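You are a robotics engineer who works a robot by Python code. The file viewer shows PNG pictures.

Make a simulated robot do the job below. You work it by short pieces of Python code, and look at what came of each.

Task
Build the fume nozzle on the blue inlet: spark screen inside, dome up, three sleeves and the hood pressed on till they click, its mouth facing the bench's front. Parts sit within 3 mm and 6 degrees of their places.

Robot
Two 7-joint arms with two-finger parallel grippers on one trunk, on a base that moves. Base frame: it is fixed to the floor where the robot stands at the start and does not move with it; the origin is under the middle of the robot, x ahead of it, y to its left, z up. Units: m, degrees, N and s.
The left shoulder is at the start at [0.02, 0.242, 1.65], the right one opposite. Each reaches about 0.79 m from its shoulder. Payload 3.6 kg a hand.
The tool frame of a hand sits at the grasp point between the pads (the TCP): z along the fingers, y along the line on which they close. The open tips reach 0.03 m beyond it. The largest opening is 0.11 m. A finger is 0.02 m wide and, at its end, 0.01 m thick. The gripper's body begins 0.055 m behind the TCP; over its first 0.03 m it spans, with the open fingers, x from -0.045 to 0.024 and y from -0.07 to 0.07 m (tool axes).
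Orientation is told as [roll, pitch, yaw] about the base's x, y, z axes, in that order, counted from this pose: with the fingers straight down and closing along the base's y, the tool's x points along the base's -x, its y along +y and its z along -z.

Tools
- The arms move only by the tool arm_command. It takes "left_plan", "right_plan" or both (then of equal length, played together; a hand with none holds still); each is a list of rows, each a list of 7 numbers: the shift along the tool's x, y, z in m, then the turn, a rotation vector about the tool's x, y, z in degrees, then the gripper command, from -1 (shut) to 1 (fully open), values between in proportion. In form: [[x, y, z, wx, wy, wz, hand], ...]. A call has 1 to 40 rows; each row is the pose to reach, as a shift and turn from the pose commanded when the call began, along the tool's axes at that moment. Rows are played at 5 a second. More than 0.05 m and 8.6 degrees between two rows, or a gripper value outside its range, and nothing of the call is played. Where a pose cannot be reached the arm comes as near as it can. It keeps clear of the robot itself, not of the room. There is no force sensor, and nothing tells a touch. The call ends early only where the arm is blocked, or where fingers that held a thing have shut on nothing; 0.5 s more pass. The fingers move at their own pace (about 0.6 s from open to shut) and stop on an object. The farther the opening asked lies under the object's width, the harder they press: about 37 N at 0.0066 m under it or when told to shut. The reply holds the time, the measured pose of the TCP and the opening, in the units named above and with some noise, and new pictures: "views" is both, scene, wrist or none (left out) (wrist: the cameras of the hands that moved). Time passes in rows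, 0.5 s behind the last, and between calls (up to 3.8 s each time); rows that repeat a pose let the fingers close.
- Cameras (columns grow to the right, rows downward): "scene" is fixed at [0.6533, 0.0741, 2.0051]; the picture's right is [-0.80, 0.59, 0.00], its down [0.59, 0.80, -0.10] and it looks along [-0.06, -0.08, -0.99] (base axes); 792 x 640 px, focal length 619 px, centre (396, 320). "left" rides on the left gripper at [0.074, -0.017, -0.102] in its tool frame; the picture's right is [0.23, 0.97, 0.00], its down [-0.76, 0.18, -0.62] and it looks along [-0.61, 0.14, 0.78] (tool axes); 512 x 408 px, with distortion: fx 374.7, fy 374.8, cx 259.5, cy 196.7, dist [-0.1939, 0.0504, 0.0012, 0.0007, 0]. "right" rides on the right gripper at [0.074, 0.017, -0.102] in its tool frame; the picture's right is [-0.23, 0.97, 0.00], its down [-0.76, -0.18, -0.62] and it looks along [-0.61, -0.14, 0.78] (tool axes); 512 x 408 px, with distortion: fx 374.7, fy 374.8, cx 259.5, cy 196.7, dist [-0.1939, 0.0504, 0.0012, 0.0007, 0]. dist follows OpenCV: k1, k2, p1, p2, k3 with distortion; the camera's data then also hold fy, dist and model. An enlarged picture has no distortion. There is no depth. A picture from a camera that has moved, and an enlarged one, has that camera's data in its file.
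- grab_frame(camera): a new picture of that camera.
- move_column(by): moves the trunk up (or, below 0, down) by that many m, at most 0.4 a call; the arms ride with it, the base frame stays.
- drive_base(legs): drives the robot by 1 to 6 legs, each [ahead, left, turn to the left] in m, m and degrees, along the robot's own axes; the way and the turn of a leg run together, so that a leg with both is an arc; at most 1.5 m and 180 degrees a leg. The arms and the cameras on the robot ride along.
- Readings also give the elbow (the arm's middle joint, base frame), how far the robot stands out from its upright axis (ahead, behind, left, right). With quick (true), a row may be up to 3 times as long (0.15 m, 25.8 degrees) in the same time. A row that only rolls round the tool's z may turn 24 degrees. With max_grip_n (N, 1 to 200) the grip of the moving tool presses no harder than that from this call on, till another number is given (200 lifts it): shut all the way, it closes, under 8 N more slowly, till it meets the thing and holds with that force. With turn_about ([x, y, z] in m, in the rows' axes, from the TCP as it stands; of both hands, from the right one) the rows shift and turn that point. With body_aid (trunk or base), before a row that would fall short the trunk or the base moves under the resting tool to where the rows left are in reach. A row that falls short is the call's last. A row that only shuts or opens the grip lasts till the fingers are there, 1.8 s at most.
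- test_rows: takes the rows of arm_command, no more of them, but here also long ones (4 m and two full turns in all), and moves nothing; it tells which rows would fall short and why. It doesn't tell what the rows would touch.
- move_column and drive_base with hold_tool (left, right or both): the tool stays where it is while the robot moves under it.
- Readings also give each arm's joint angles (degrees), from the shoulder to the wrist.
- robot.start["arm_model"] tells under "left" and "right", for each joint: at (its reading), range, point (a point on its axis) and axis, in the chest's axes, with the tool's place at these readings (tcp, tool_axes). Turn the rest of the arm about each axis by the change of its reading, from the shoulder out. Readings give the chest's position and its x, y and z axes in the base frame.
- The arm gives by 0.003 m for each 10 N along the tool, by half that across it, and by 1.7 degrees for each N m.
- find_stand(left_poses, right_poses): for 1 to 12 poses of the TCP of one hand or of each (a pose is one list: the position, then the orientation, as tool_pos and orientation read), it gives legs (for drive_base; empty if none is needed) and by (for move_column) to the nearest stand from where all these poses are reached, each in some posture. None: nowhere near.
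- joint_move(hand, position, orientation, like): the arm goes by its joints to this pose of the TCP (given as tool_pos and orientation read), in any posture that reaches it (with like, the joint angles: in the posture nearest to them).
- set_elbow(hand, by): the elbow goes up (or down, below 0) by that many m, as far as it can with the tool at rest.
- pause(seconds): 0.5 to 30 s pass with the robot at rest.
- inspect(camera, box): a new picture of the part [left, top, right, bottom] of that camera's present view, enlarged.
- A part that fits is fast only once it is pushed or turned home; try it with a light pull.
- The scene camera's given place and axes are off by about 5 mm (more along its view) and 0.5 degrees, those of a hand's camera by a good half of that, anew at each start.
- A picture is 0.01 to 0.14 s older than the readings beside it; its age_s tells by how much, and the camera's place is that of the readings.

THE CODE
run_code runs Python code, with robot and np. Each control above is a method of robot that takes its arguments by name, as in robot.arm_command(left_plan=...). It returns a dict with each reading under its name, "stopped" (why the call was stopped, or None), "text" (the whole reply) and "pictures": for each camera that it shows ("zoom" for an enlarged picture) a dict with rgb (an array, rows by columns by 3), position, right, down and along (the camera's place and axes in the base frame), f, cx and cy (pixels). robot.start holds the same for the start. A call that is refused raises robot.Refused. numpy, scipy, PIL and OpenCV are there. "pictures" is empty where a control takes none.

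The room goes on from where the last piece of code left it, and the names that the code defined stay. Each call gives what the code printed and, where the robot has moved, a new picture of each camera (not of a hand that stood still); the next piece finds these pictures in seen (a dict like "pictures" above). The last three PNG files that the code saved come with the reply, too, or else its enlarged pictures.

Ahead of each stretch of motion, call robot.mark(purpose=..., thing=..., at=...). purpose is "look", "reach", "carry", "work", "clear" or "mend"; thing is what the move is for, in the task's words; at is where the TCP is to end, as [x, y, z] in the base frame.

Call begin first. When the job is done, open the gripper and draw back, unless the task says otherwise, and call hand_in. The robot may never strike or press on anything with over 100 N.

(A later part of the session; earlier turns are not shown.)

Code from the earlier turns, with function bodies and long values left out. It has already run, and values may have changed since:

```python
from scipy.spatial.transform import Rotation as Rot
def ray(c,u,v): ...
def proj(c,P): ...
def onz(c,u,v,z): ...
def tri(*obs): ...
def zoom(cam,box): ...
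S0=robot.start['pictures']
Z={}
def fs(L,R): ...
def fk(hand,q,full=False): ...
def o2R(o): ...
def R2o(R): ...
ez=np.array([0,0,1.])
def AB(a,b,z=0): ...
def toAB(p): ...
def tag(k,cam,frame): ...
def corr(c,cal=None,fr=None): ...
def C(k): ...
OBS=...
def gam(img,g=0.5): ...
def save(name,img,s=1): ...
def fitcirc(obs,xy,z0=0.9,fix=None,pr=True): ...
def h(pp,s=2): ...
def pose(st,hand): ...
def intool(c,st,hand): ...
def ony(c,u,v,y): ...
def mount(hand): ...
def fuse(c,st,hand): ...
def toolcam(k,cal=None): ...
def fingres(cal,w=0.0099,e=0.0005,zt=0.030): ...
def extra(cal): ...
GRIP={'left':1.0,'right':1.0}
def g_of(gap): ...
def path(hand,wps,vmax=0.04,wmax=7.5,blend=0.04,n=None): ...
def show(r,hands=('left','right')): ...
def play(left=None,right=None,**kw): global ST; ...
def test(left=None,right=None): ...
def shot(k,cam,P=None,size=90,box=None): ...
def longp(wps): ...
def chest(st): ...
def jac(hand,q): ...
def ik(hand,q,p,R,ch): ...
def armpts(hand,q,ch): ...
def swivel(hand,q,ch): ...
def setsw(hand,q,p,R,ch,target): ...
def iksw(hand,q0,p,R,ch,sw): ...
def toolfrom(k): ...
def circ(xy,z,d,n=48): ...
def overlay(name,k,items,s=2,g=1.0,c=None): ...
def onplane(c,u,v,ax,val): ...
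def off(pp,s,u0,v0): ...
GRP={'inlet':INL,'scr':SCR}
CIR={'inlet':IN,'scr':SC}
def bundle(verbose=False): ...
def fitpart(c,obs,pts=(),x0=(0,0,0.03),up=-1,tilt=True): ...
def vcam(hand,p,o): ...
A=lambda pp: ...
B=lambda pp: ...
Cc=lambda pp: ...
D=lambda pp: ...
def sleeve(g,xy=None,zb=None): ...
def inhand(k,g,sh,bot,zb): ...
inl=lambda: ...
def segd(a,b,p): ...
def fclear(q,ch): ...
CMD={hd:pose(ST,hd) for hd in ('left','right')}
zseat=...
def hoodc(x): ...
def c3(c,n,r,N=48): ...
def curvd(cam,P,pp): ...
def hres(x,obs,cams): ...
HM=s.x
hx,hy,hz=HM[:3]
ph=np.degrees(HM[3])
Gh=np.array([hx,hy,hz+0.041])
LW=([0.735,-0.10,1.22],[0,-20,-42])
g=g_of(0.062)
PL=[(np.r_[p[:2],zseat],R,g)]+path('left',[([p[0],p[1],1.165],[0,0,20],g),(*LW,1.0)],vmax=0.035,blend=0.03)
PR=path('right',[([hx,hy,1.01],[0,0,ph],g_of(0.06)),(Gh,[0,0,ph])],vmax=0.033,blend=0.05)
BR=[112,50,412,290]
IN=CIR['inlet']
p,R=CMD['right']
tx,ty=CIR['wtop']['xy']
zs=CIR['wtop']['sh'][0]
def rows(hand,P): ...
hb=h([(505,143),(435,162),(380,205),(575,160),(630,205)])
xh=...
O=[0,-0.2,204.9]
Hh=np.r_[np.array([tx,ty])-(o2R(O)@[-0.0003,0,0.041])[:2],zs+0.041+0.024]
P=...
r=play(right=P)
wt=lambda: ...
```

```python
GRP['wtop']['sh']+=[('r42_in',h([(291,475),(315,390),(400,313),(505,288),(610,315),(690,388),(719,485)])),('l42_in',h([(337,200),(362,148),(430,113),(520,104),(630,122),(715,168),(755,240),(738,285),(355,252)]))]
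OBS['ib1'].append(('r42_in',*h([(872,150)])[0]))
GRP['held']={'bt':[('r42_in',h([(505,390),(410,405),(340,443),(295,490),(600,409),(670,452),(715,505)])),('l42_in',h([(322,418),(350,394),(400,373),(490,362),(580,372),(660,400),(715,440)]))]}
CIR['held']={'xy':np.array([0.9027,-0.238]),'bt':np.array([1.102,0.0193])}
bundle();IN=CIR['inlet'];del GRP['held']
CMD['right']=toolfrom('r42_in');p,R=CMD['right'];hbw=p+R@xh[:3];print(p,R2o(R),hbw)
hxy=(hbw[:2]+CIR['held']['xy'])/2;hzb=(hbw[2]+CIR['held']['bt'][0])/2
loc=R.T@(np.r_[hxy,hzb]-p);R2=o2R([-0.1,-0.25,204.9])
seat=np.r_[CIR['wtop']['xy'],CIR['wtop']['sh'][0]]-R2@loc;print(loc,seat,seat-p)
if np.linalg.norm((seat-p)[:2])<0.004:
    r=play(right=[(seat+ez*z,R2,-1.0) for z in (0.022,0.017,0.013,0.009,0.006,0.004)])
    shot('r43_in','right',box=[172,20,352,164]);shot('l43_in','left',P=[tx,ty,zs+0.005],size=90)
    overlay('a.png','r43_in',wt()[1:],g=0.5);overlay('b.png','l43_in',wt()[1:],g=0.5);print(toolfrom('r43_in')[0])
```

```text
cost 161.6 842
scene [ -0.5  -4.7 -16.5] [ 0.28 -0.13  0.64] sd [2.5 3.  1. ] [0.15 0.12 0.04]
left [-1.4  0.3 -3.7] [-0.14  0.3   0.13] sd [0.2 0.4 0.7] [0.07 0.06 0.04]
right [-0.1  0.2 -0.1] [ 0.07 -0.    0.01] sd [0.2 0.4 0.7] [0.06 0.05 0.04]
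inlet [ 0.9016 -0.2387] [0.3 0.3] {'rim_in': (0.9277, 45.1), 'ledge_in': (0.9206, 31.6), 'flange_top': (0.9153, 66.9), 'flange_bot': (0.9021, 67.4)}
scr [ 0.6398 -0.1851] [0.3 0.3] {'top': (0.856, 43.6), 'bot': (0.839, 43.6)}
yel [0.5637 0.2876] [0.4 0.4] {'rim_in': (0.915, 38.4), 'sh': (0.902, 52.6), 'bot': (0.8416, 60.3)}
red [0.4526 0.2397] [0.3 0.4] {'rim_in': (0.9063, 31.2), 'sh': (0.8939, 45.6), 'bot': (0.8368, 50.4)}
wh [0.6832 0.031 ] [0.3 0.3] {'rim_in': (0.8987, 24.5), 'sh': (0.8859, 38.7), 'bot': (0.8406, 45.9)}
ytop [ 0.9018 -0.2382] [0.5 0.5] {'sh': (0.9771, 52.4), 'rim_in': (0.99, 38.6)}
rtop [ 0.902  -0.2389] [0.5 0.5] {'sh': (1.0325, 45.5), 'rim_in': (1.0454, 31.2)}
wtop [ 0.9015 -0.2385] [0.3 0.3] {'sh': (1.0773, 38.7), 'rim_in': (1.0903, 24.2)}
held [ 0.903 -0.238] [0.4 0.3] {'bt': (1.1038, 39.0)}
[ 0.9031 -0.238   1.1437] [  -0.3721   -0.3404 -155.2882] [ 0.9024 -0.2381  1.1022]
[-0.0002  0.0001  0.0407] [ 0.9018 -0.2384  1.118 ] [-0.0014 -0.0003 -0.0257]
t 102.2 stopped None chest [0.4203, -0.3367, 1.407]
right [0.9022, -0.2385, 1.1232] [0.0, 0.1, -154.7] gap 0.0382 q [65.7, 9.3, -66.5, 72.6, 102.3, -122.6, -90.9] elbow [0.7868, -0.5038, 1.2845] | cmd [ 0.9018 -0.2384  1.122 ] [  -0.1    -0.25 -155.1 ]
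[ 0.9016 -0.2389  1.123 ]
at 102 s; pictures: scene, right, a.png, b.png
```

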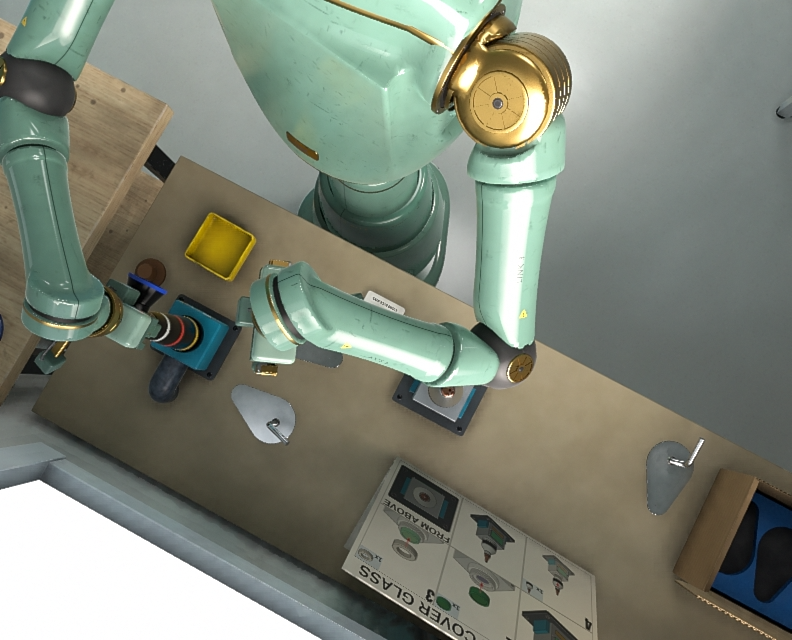

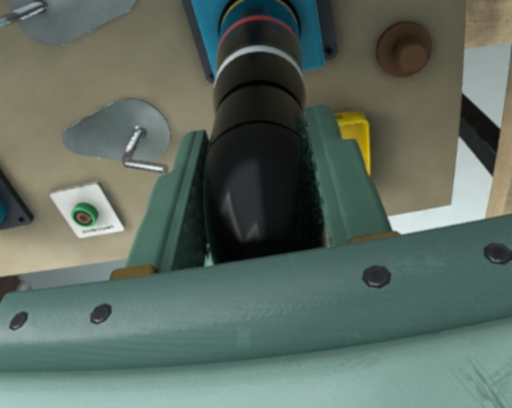

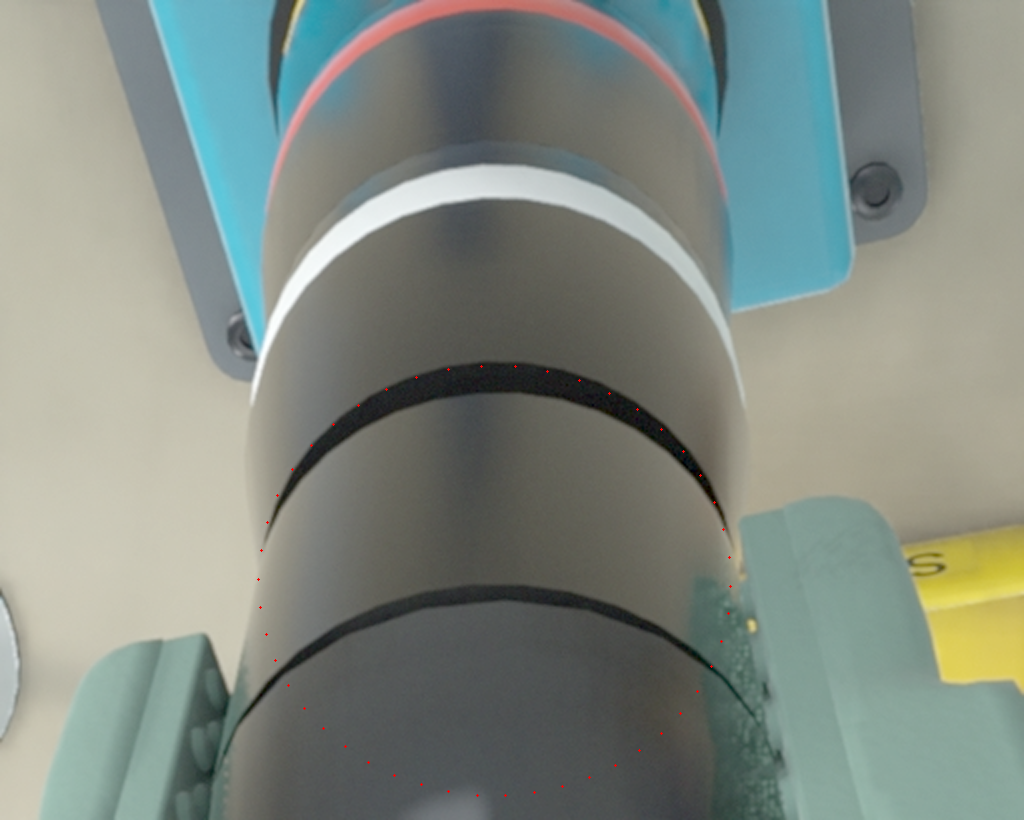

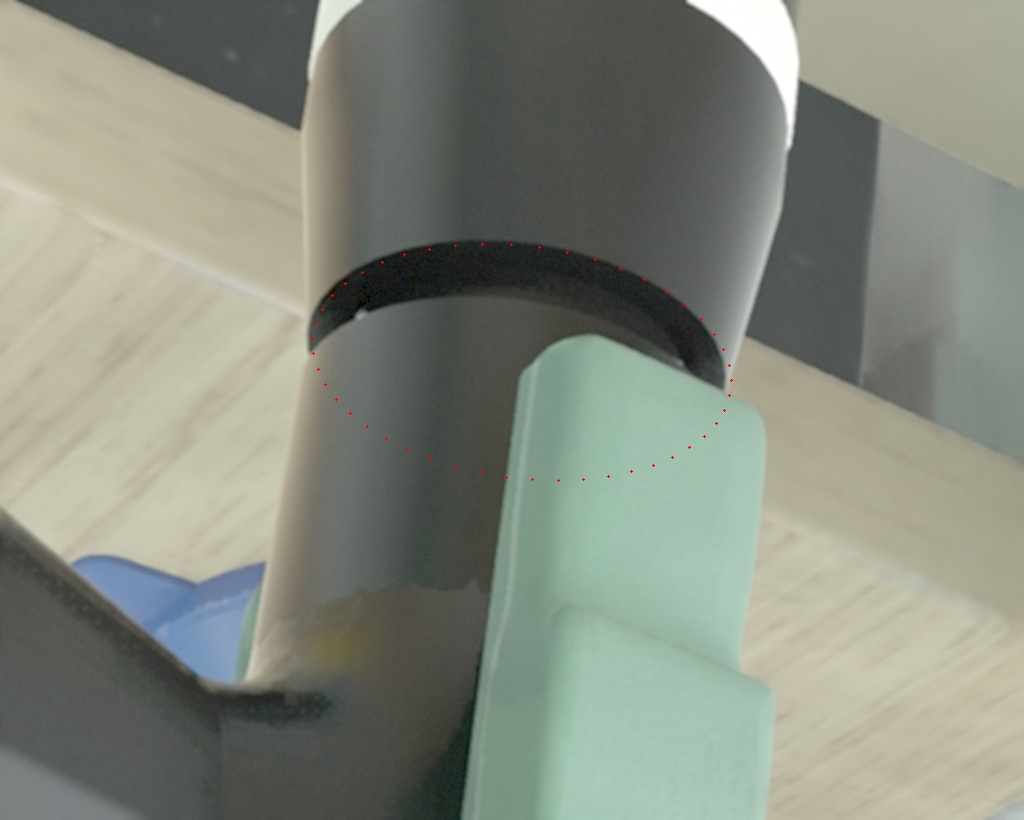

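```python
shot('s_h2','scene',box=[110,255,190,320])
def hm(z0,phi):
    x=HM.copy();x[:4]=[*CIR['wtop']['xy'],z0,np.radians(phi)];return hoodc(x)
overlay('a.png','s_h2',[np.vstack([c3(*hm(zs+0.0063,205)[n]) for n in ('b1','b2')]),c3(*hm(zs+0.0063,211)['b2'])],s=1,g=0.7)
```

```text
at 102 s; pictures: a.png
```

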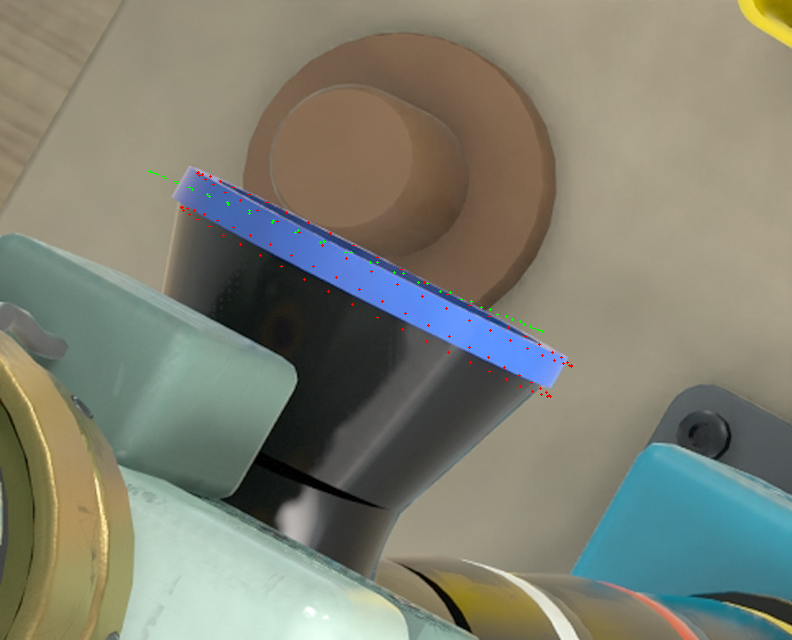

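```python
p,R=CMD['right'];txy=p[:2];zseat=1.1158
robot.mark(purpose='work',thing='hood',at=[float(txy[0]),float(txy[1]),1.1165])
r=play(right=[(np.r_[txy,zseat+z],R,-1.0) for z in (0.003,0.0,-0.003,-0.006,-0.008,-0.0095)])
shot('l44_in','left',P=[tx,ty,zs+0.005],size=90);save('a.png',gam(Z['l44_in']['rgb'],0.5),2)
if r['right_tool_pos'][2]<1.1185 and not r['stopped']:
    r=play(right=[(np.r_[txy,zseat+z],R,-1.0) for z in (-0.0045,0.0005,0.004)])
    shot('l45_in','left',P=[tx,ty,zs+0.005],size=90);save('b.png',gam(Z['l45_in']['rgb'],0.5),2)
shot('r45_in','right',box=[172,20,352,164]);save('c.png',gam(Z['r45_in']['rgb'],0.5),2)
```

```text
t 103.5 stopped None chest [0.4173, -0.3368, 1.407]
right [0.9016, -0.2376, 1.116] [0.0, 0.2, -154.8] gap 0.0382 q [65.1, 8.9, -66.4, 71.6, 100.9, -121.6, -92.1] elbow [0.7872, -0.5009, 1.2806] | cmd [ 0.9018 -0.2384  1.1063] [  -0.1    -0.25 -155.1 ]
t 104.4 stopped None chest [0.4201, -0.3364, 1.4057]
right [0.9019, -0.2376, 1.116] [0.0, -0.2, -154.7] gap 0.0382 q [64.5, 8.7, -65.3, 72.1, 101.1, -123.2, -91.1] elbow [0.7854, -0.5021, 1.2772] | cmd [ 0.9018 -0.2384  1.1198] [  -0.1    -0.25 -155.1 ]
at 104 s; pictures: scene, right, a.png, b.png, c.png
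```

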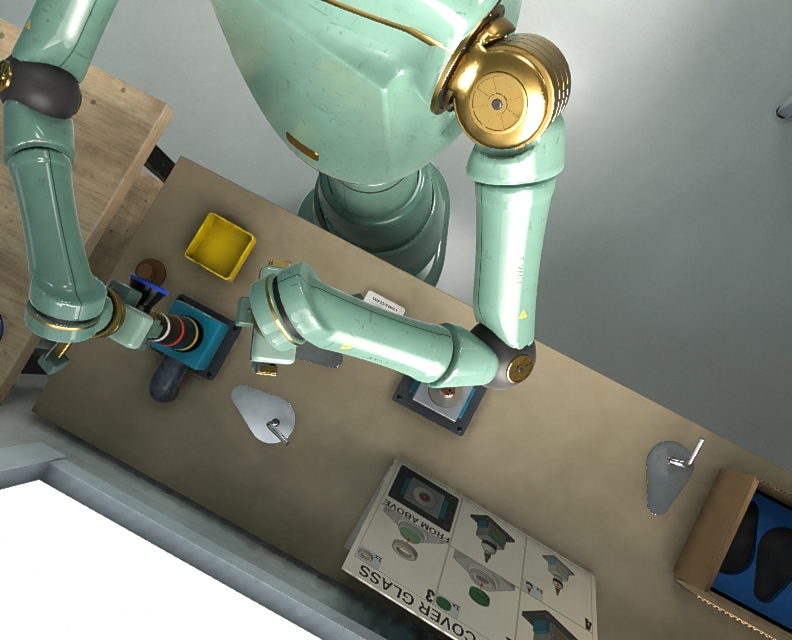

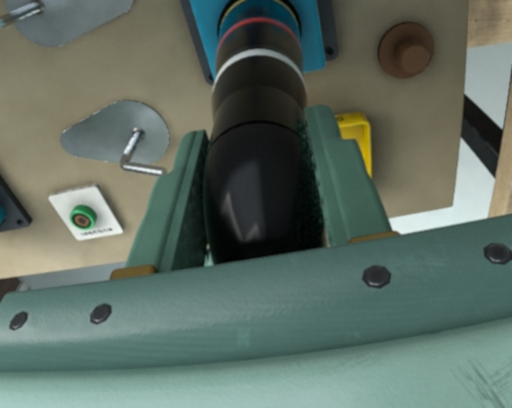

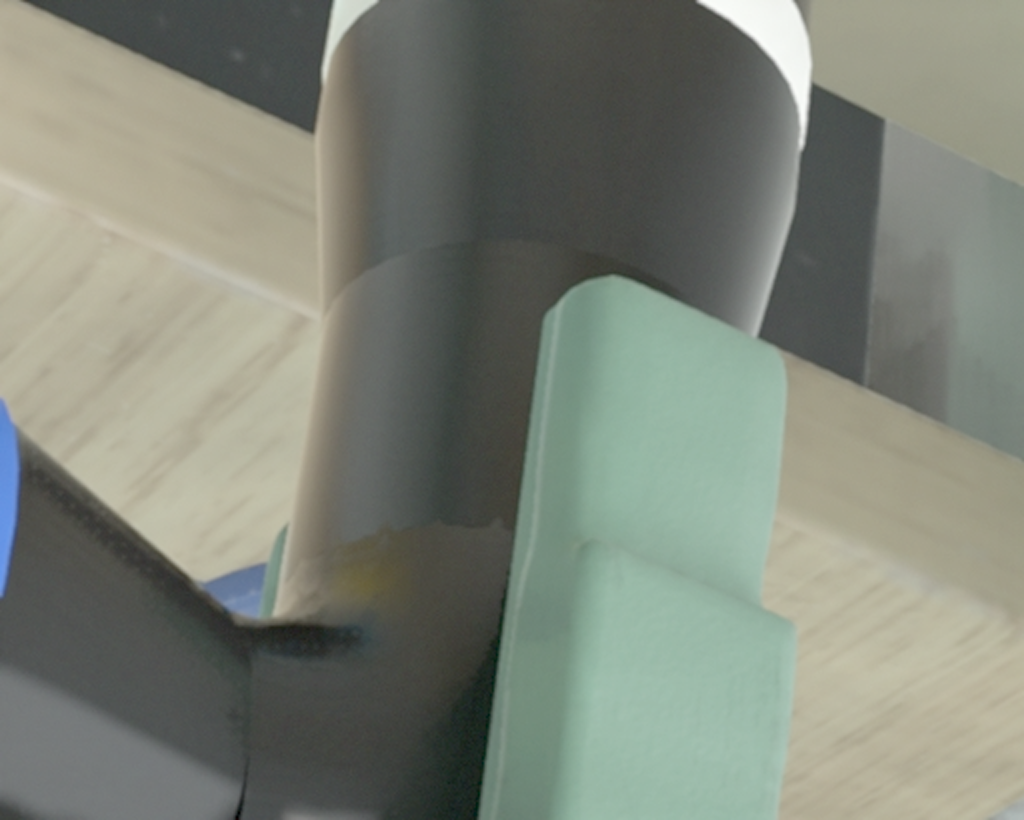

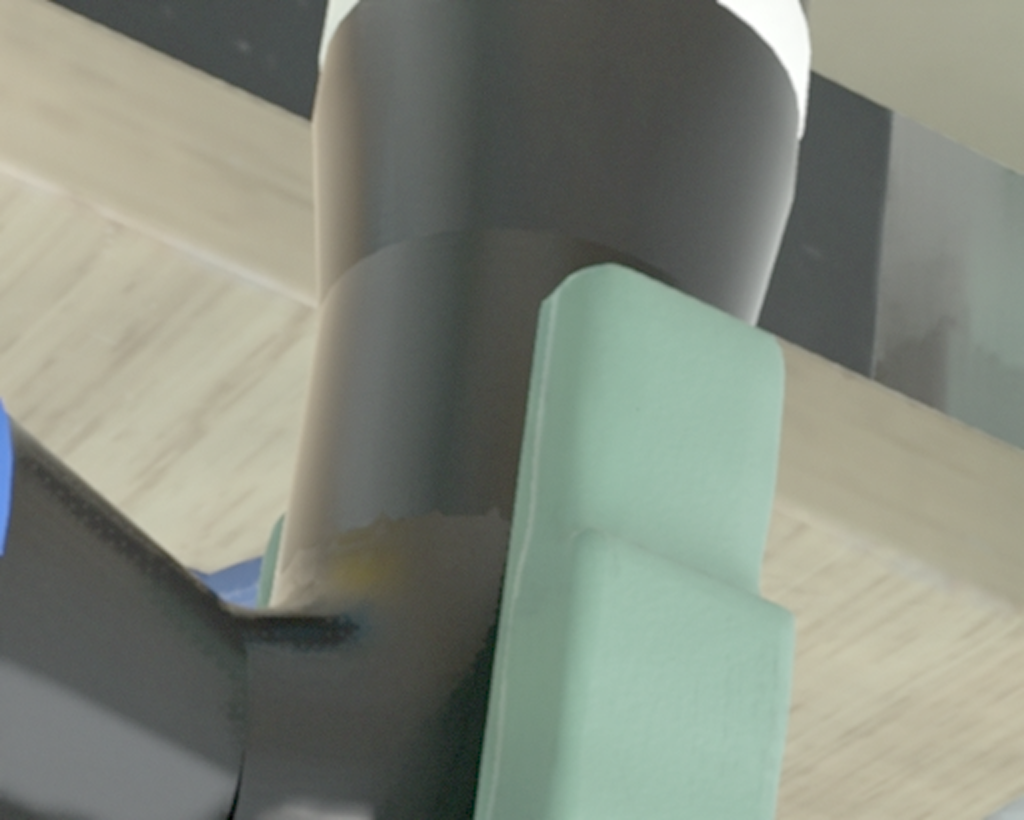

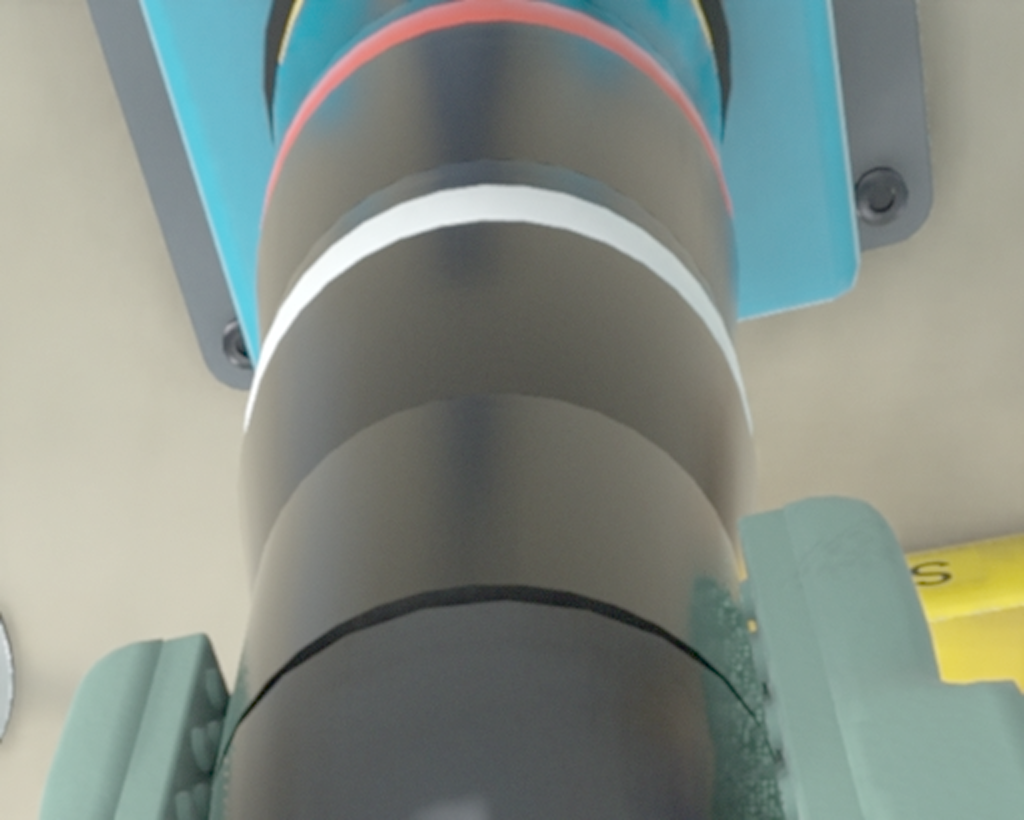

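```python
p,R=CMD['right'];g=g_of(0.075);O=[0,0,205];END=[0.89,-0.39,1.24]
robot.mark(purpose='clear',thing='hood',at=END)
GRIP['right']=g
P=[(np.r_[p[:2],1.1165],R,g)]+path('right',[([p[0],p[1],1.24],O,g),(END,O,1.0)],vmax=0.03,blend=0.025)
test(right=P);r=play(right=P)
shot('s_fin','scene',box=[100,262,240,375]);shot('l46_fin','left',box=[130,30,360,240])
fin=lambda:[np.vstack([c3(*hm(zs,205)[n]) for n in ('bot','s2','b1','b2')])]
overlay('a.png','s_fin',fin(),s=1,g=0.7)
overlay('b.png','l46_fin',[circ(IN['xy'],0.9153,0.0594),circ(IN['xy'],0.9771,0.0524),circ(IN['xy'],1.0325,0.0455),circ(IN['xy'],1.0773,0.0387)],g=0.6)
now=robot.grab_frame(camera='scene')['pictures']['scene']['rgb']
save('c.png',np.clip(np.abs(now.astype(int)-S0['scene']['rgb'].astype(int))*2,0,255).astype(np.uint8))
```

```text
12 every row is in reach
t 107.2 stopped None chest [0.42, -0.3349, 1.4084]
right [0.8902, -0.3912, 1.2372] [0.0, -0.3, -154.7] gap 0.1075 q [76.4, 38.2, -66.3, 102.6, 132.3, -135.4, -77.3] elbow [0.8016, -0.6541, 1.3533] | cmd [ 0.89 -0.39  1.24] [   0.    0. -155.]
at 107 s; pictures: scene, right, a.png, b.png, c.png
```

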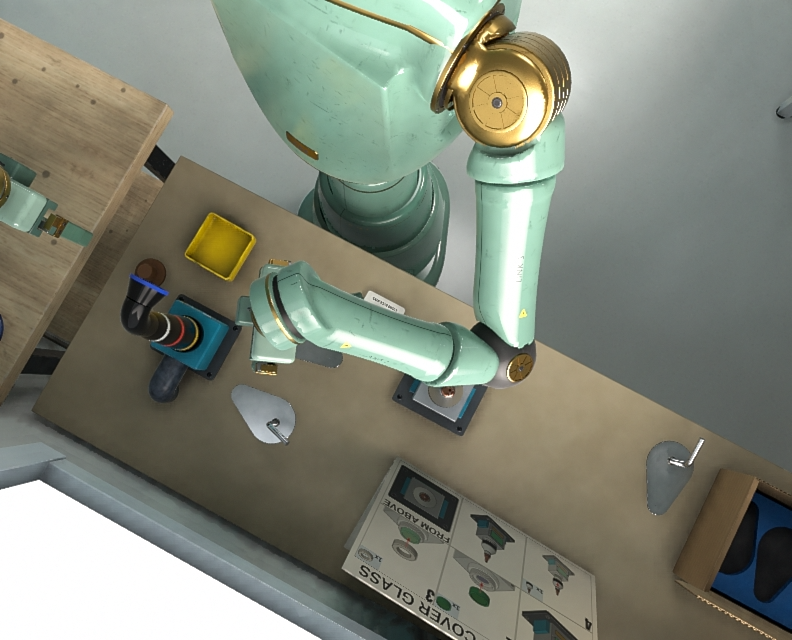

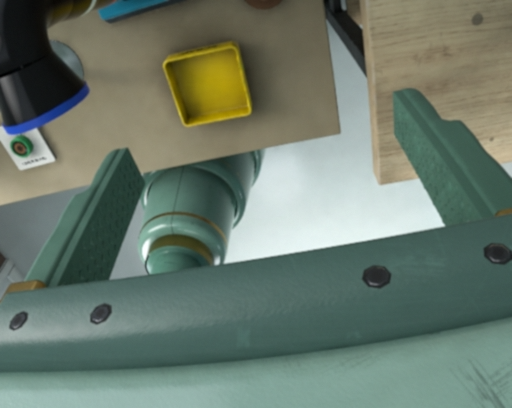

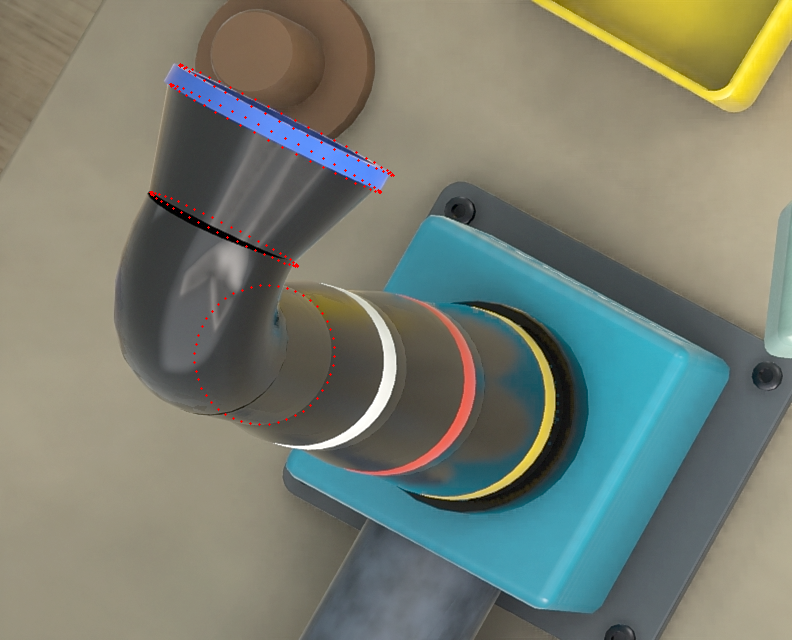

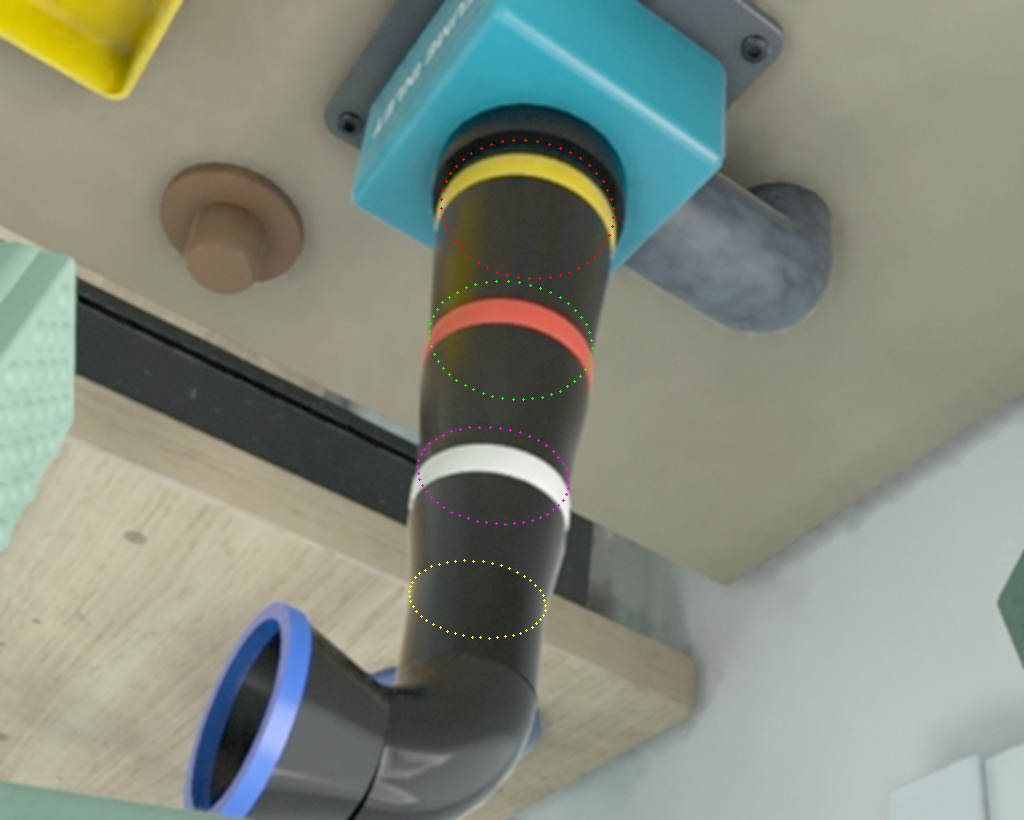

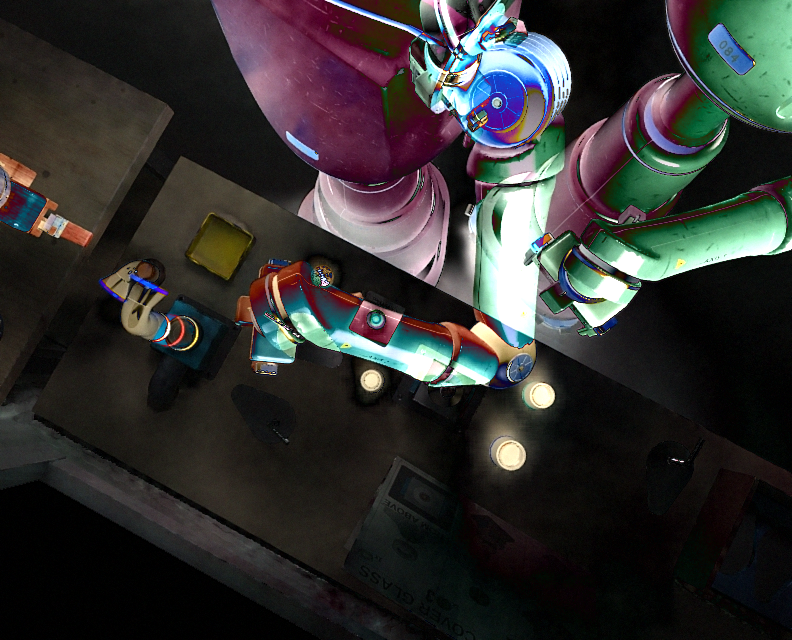

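Request:
hand_in()

```text
Handed in.
```

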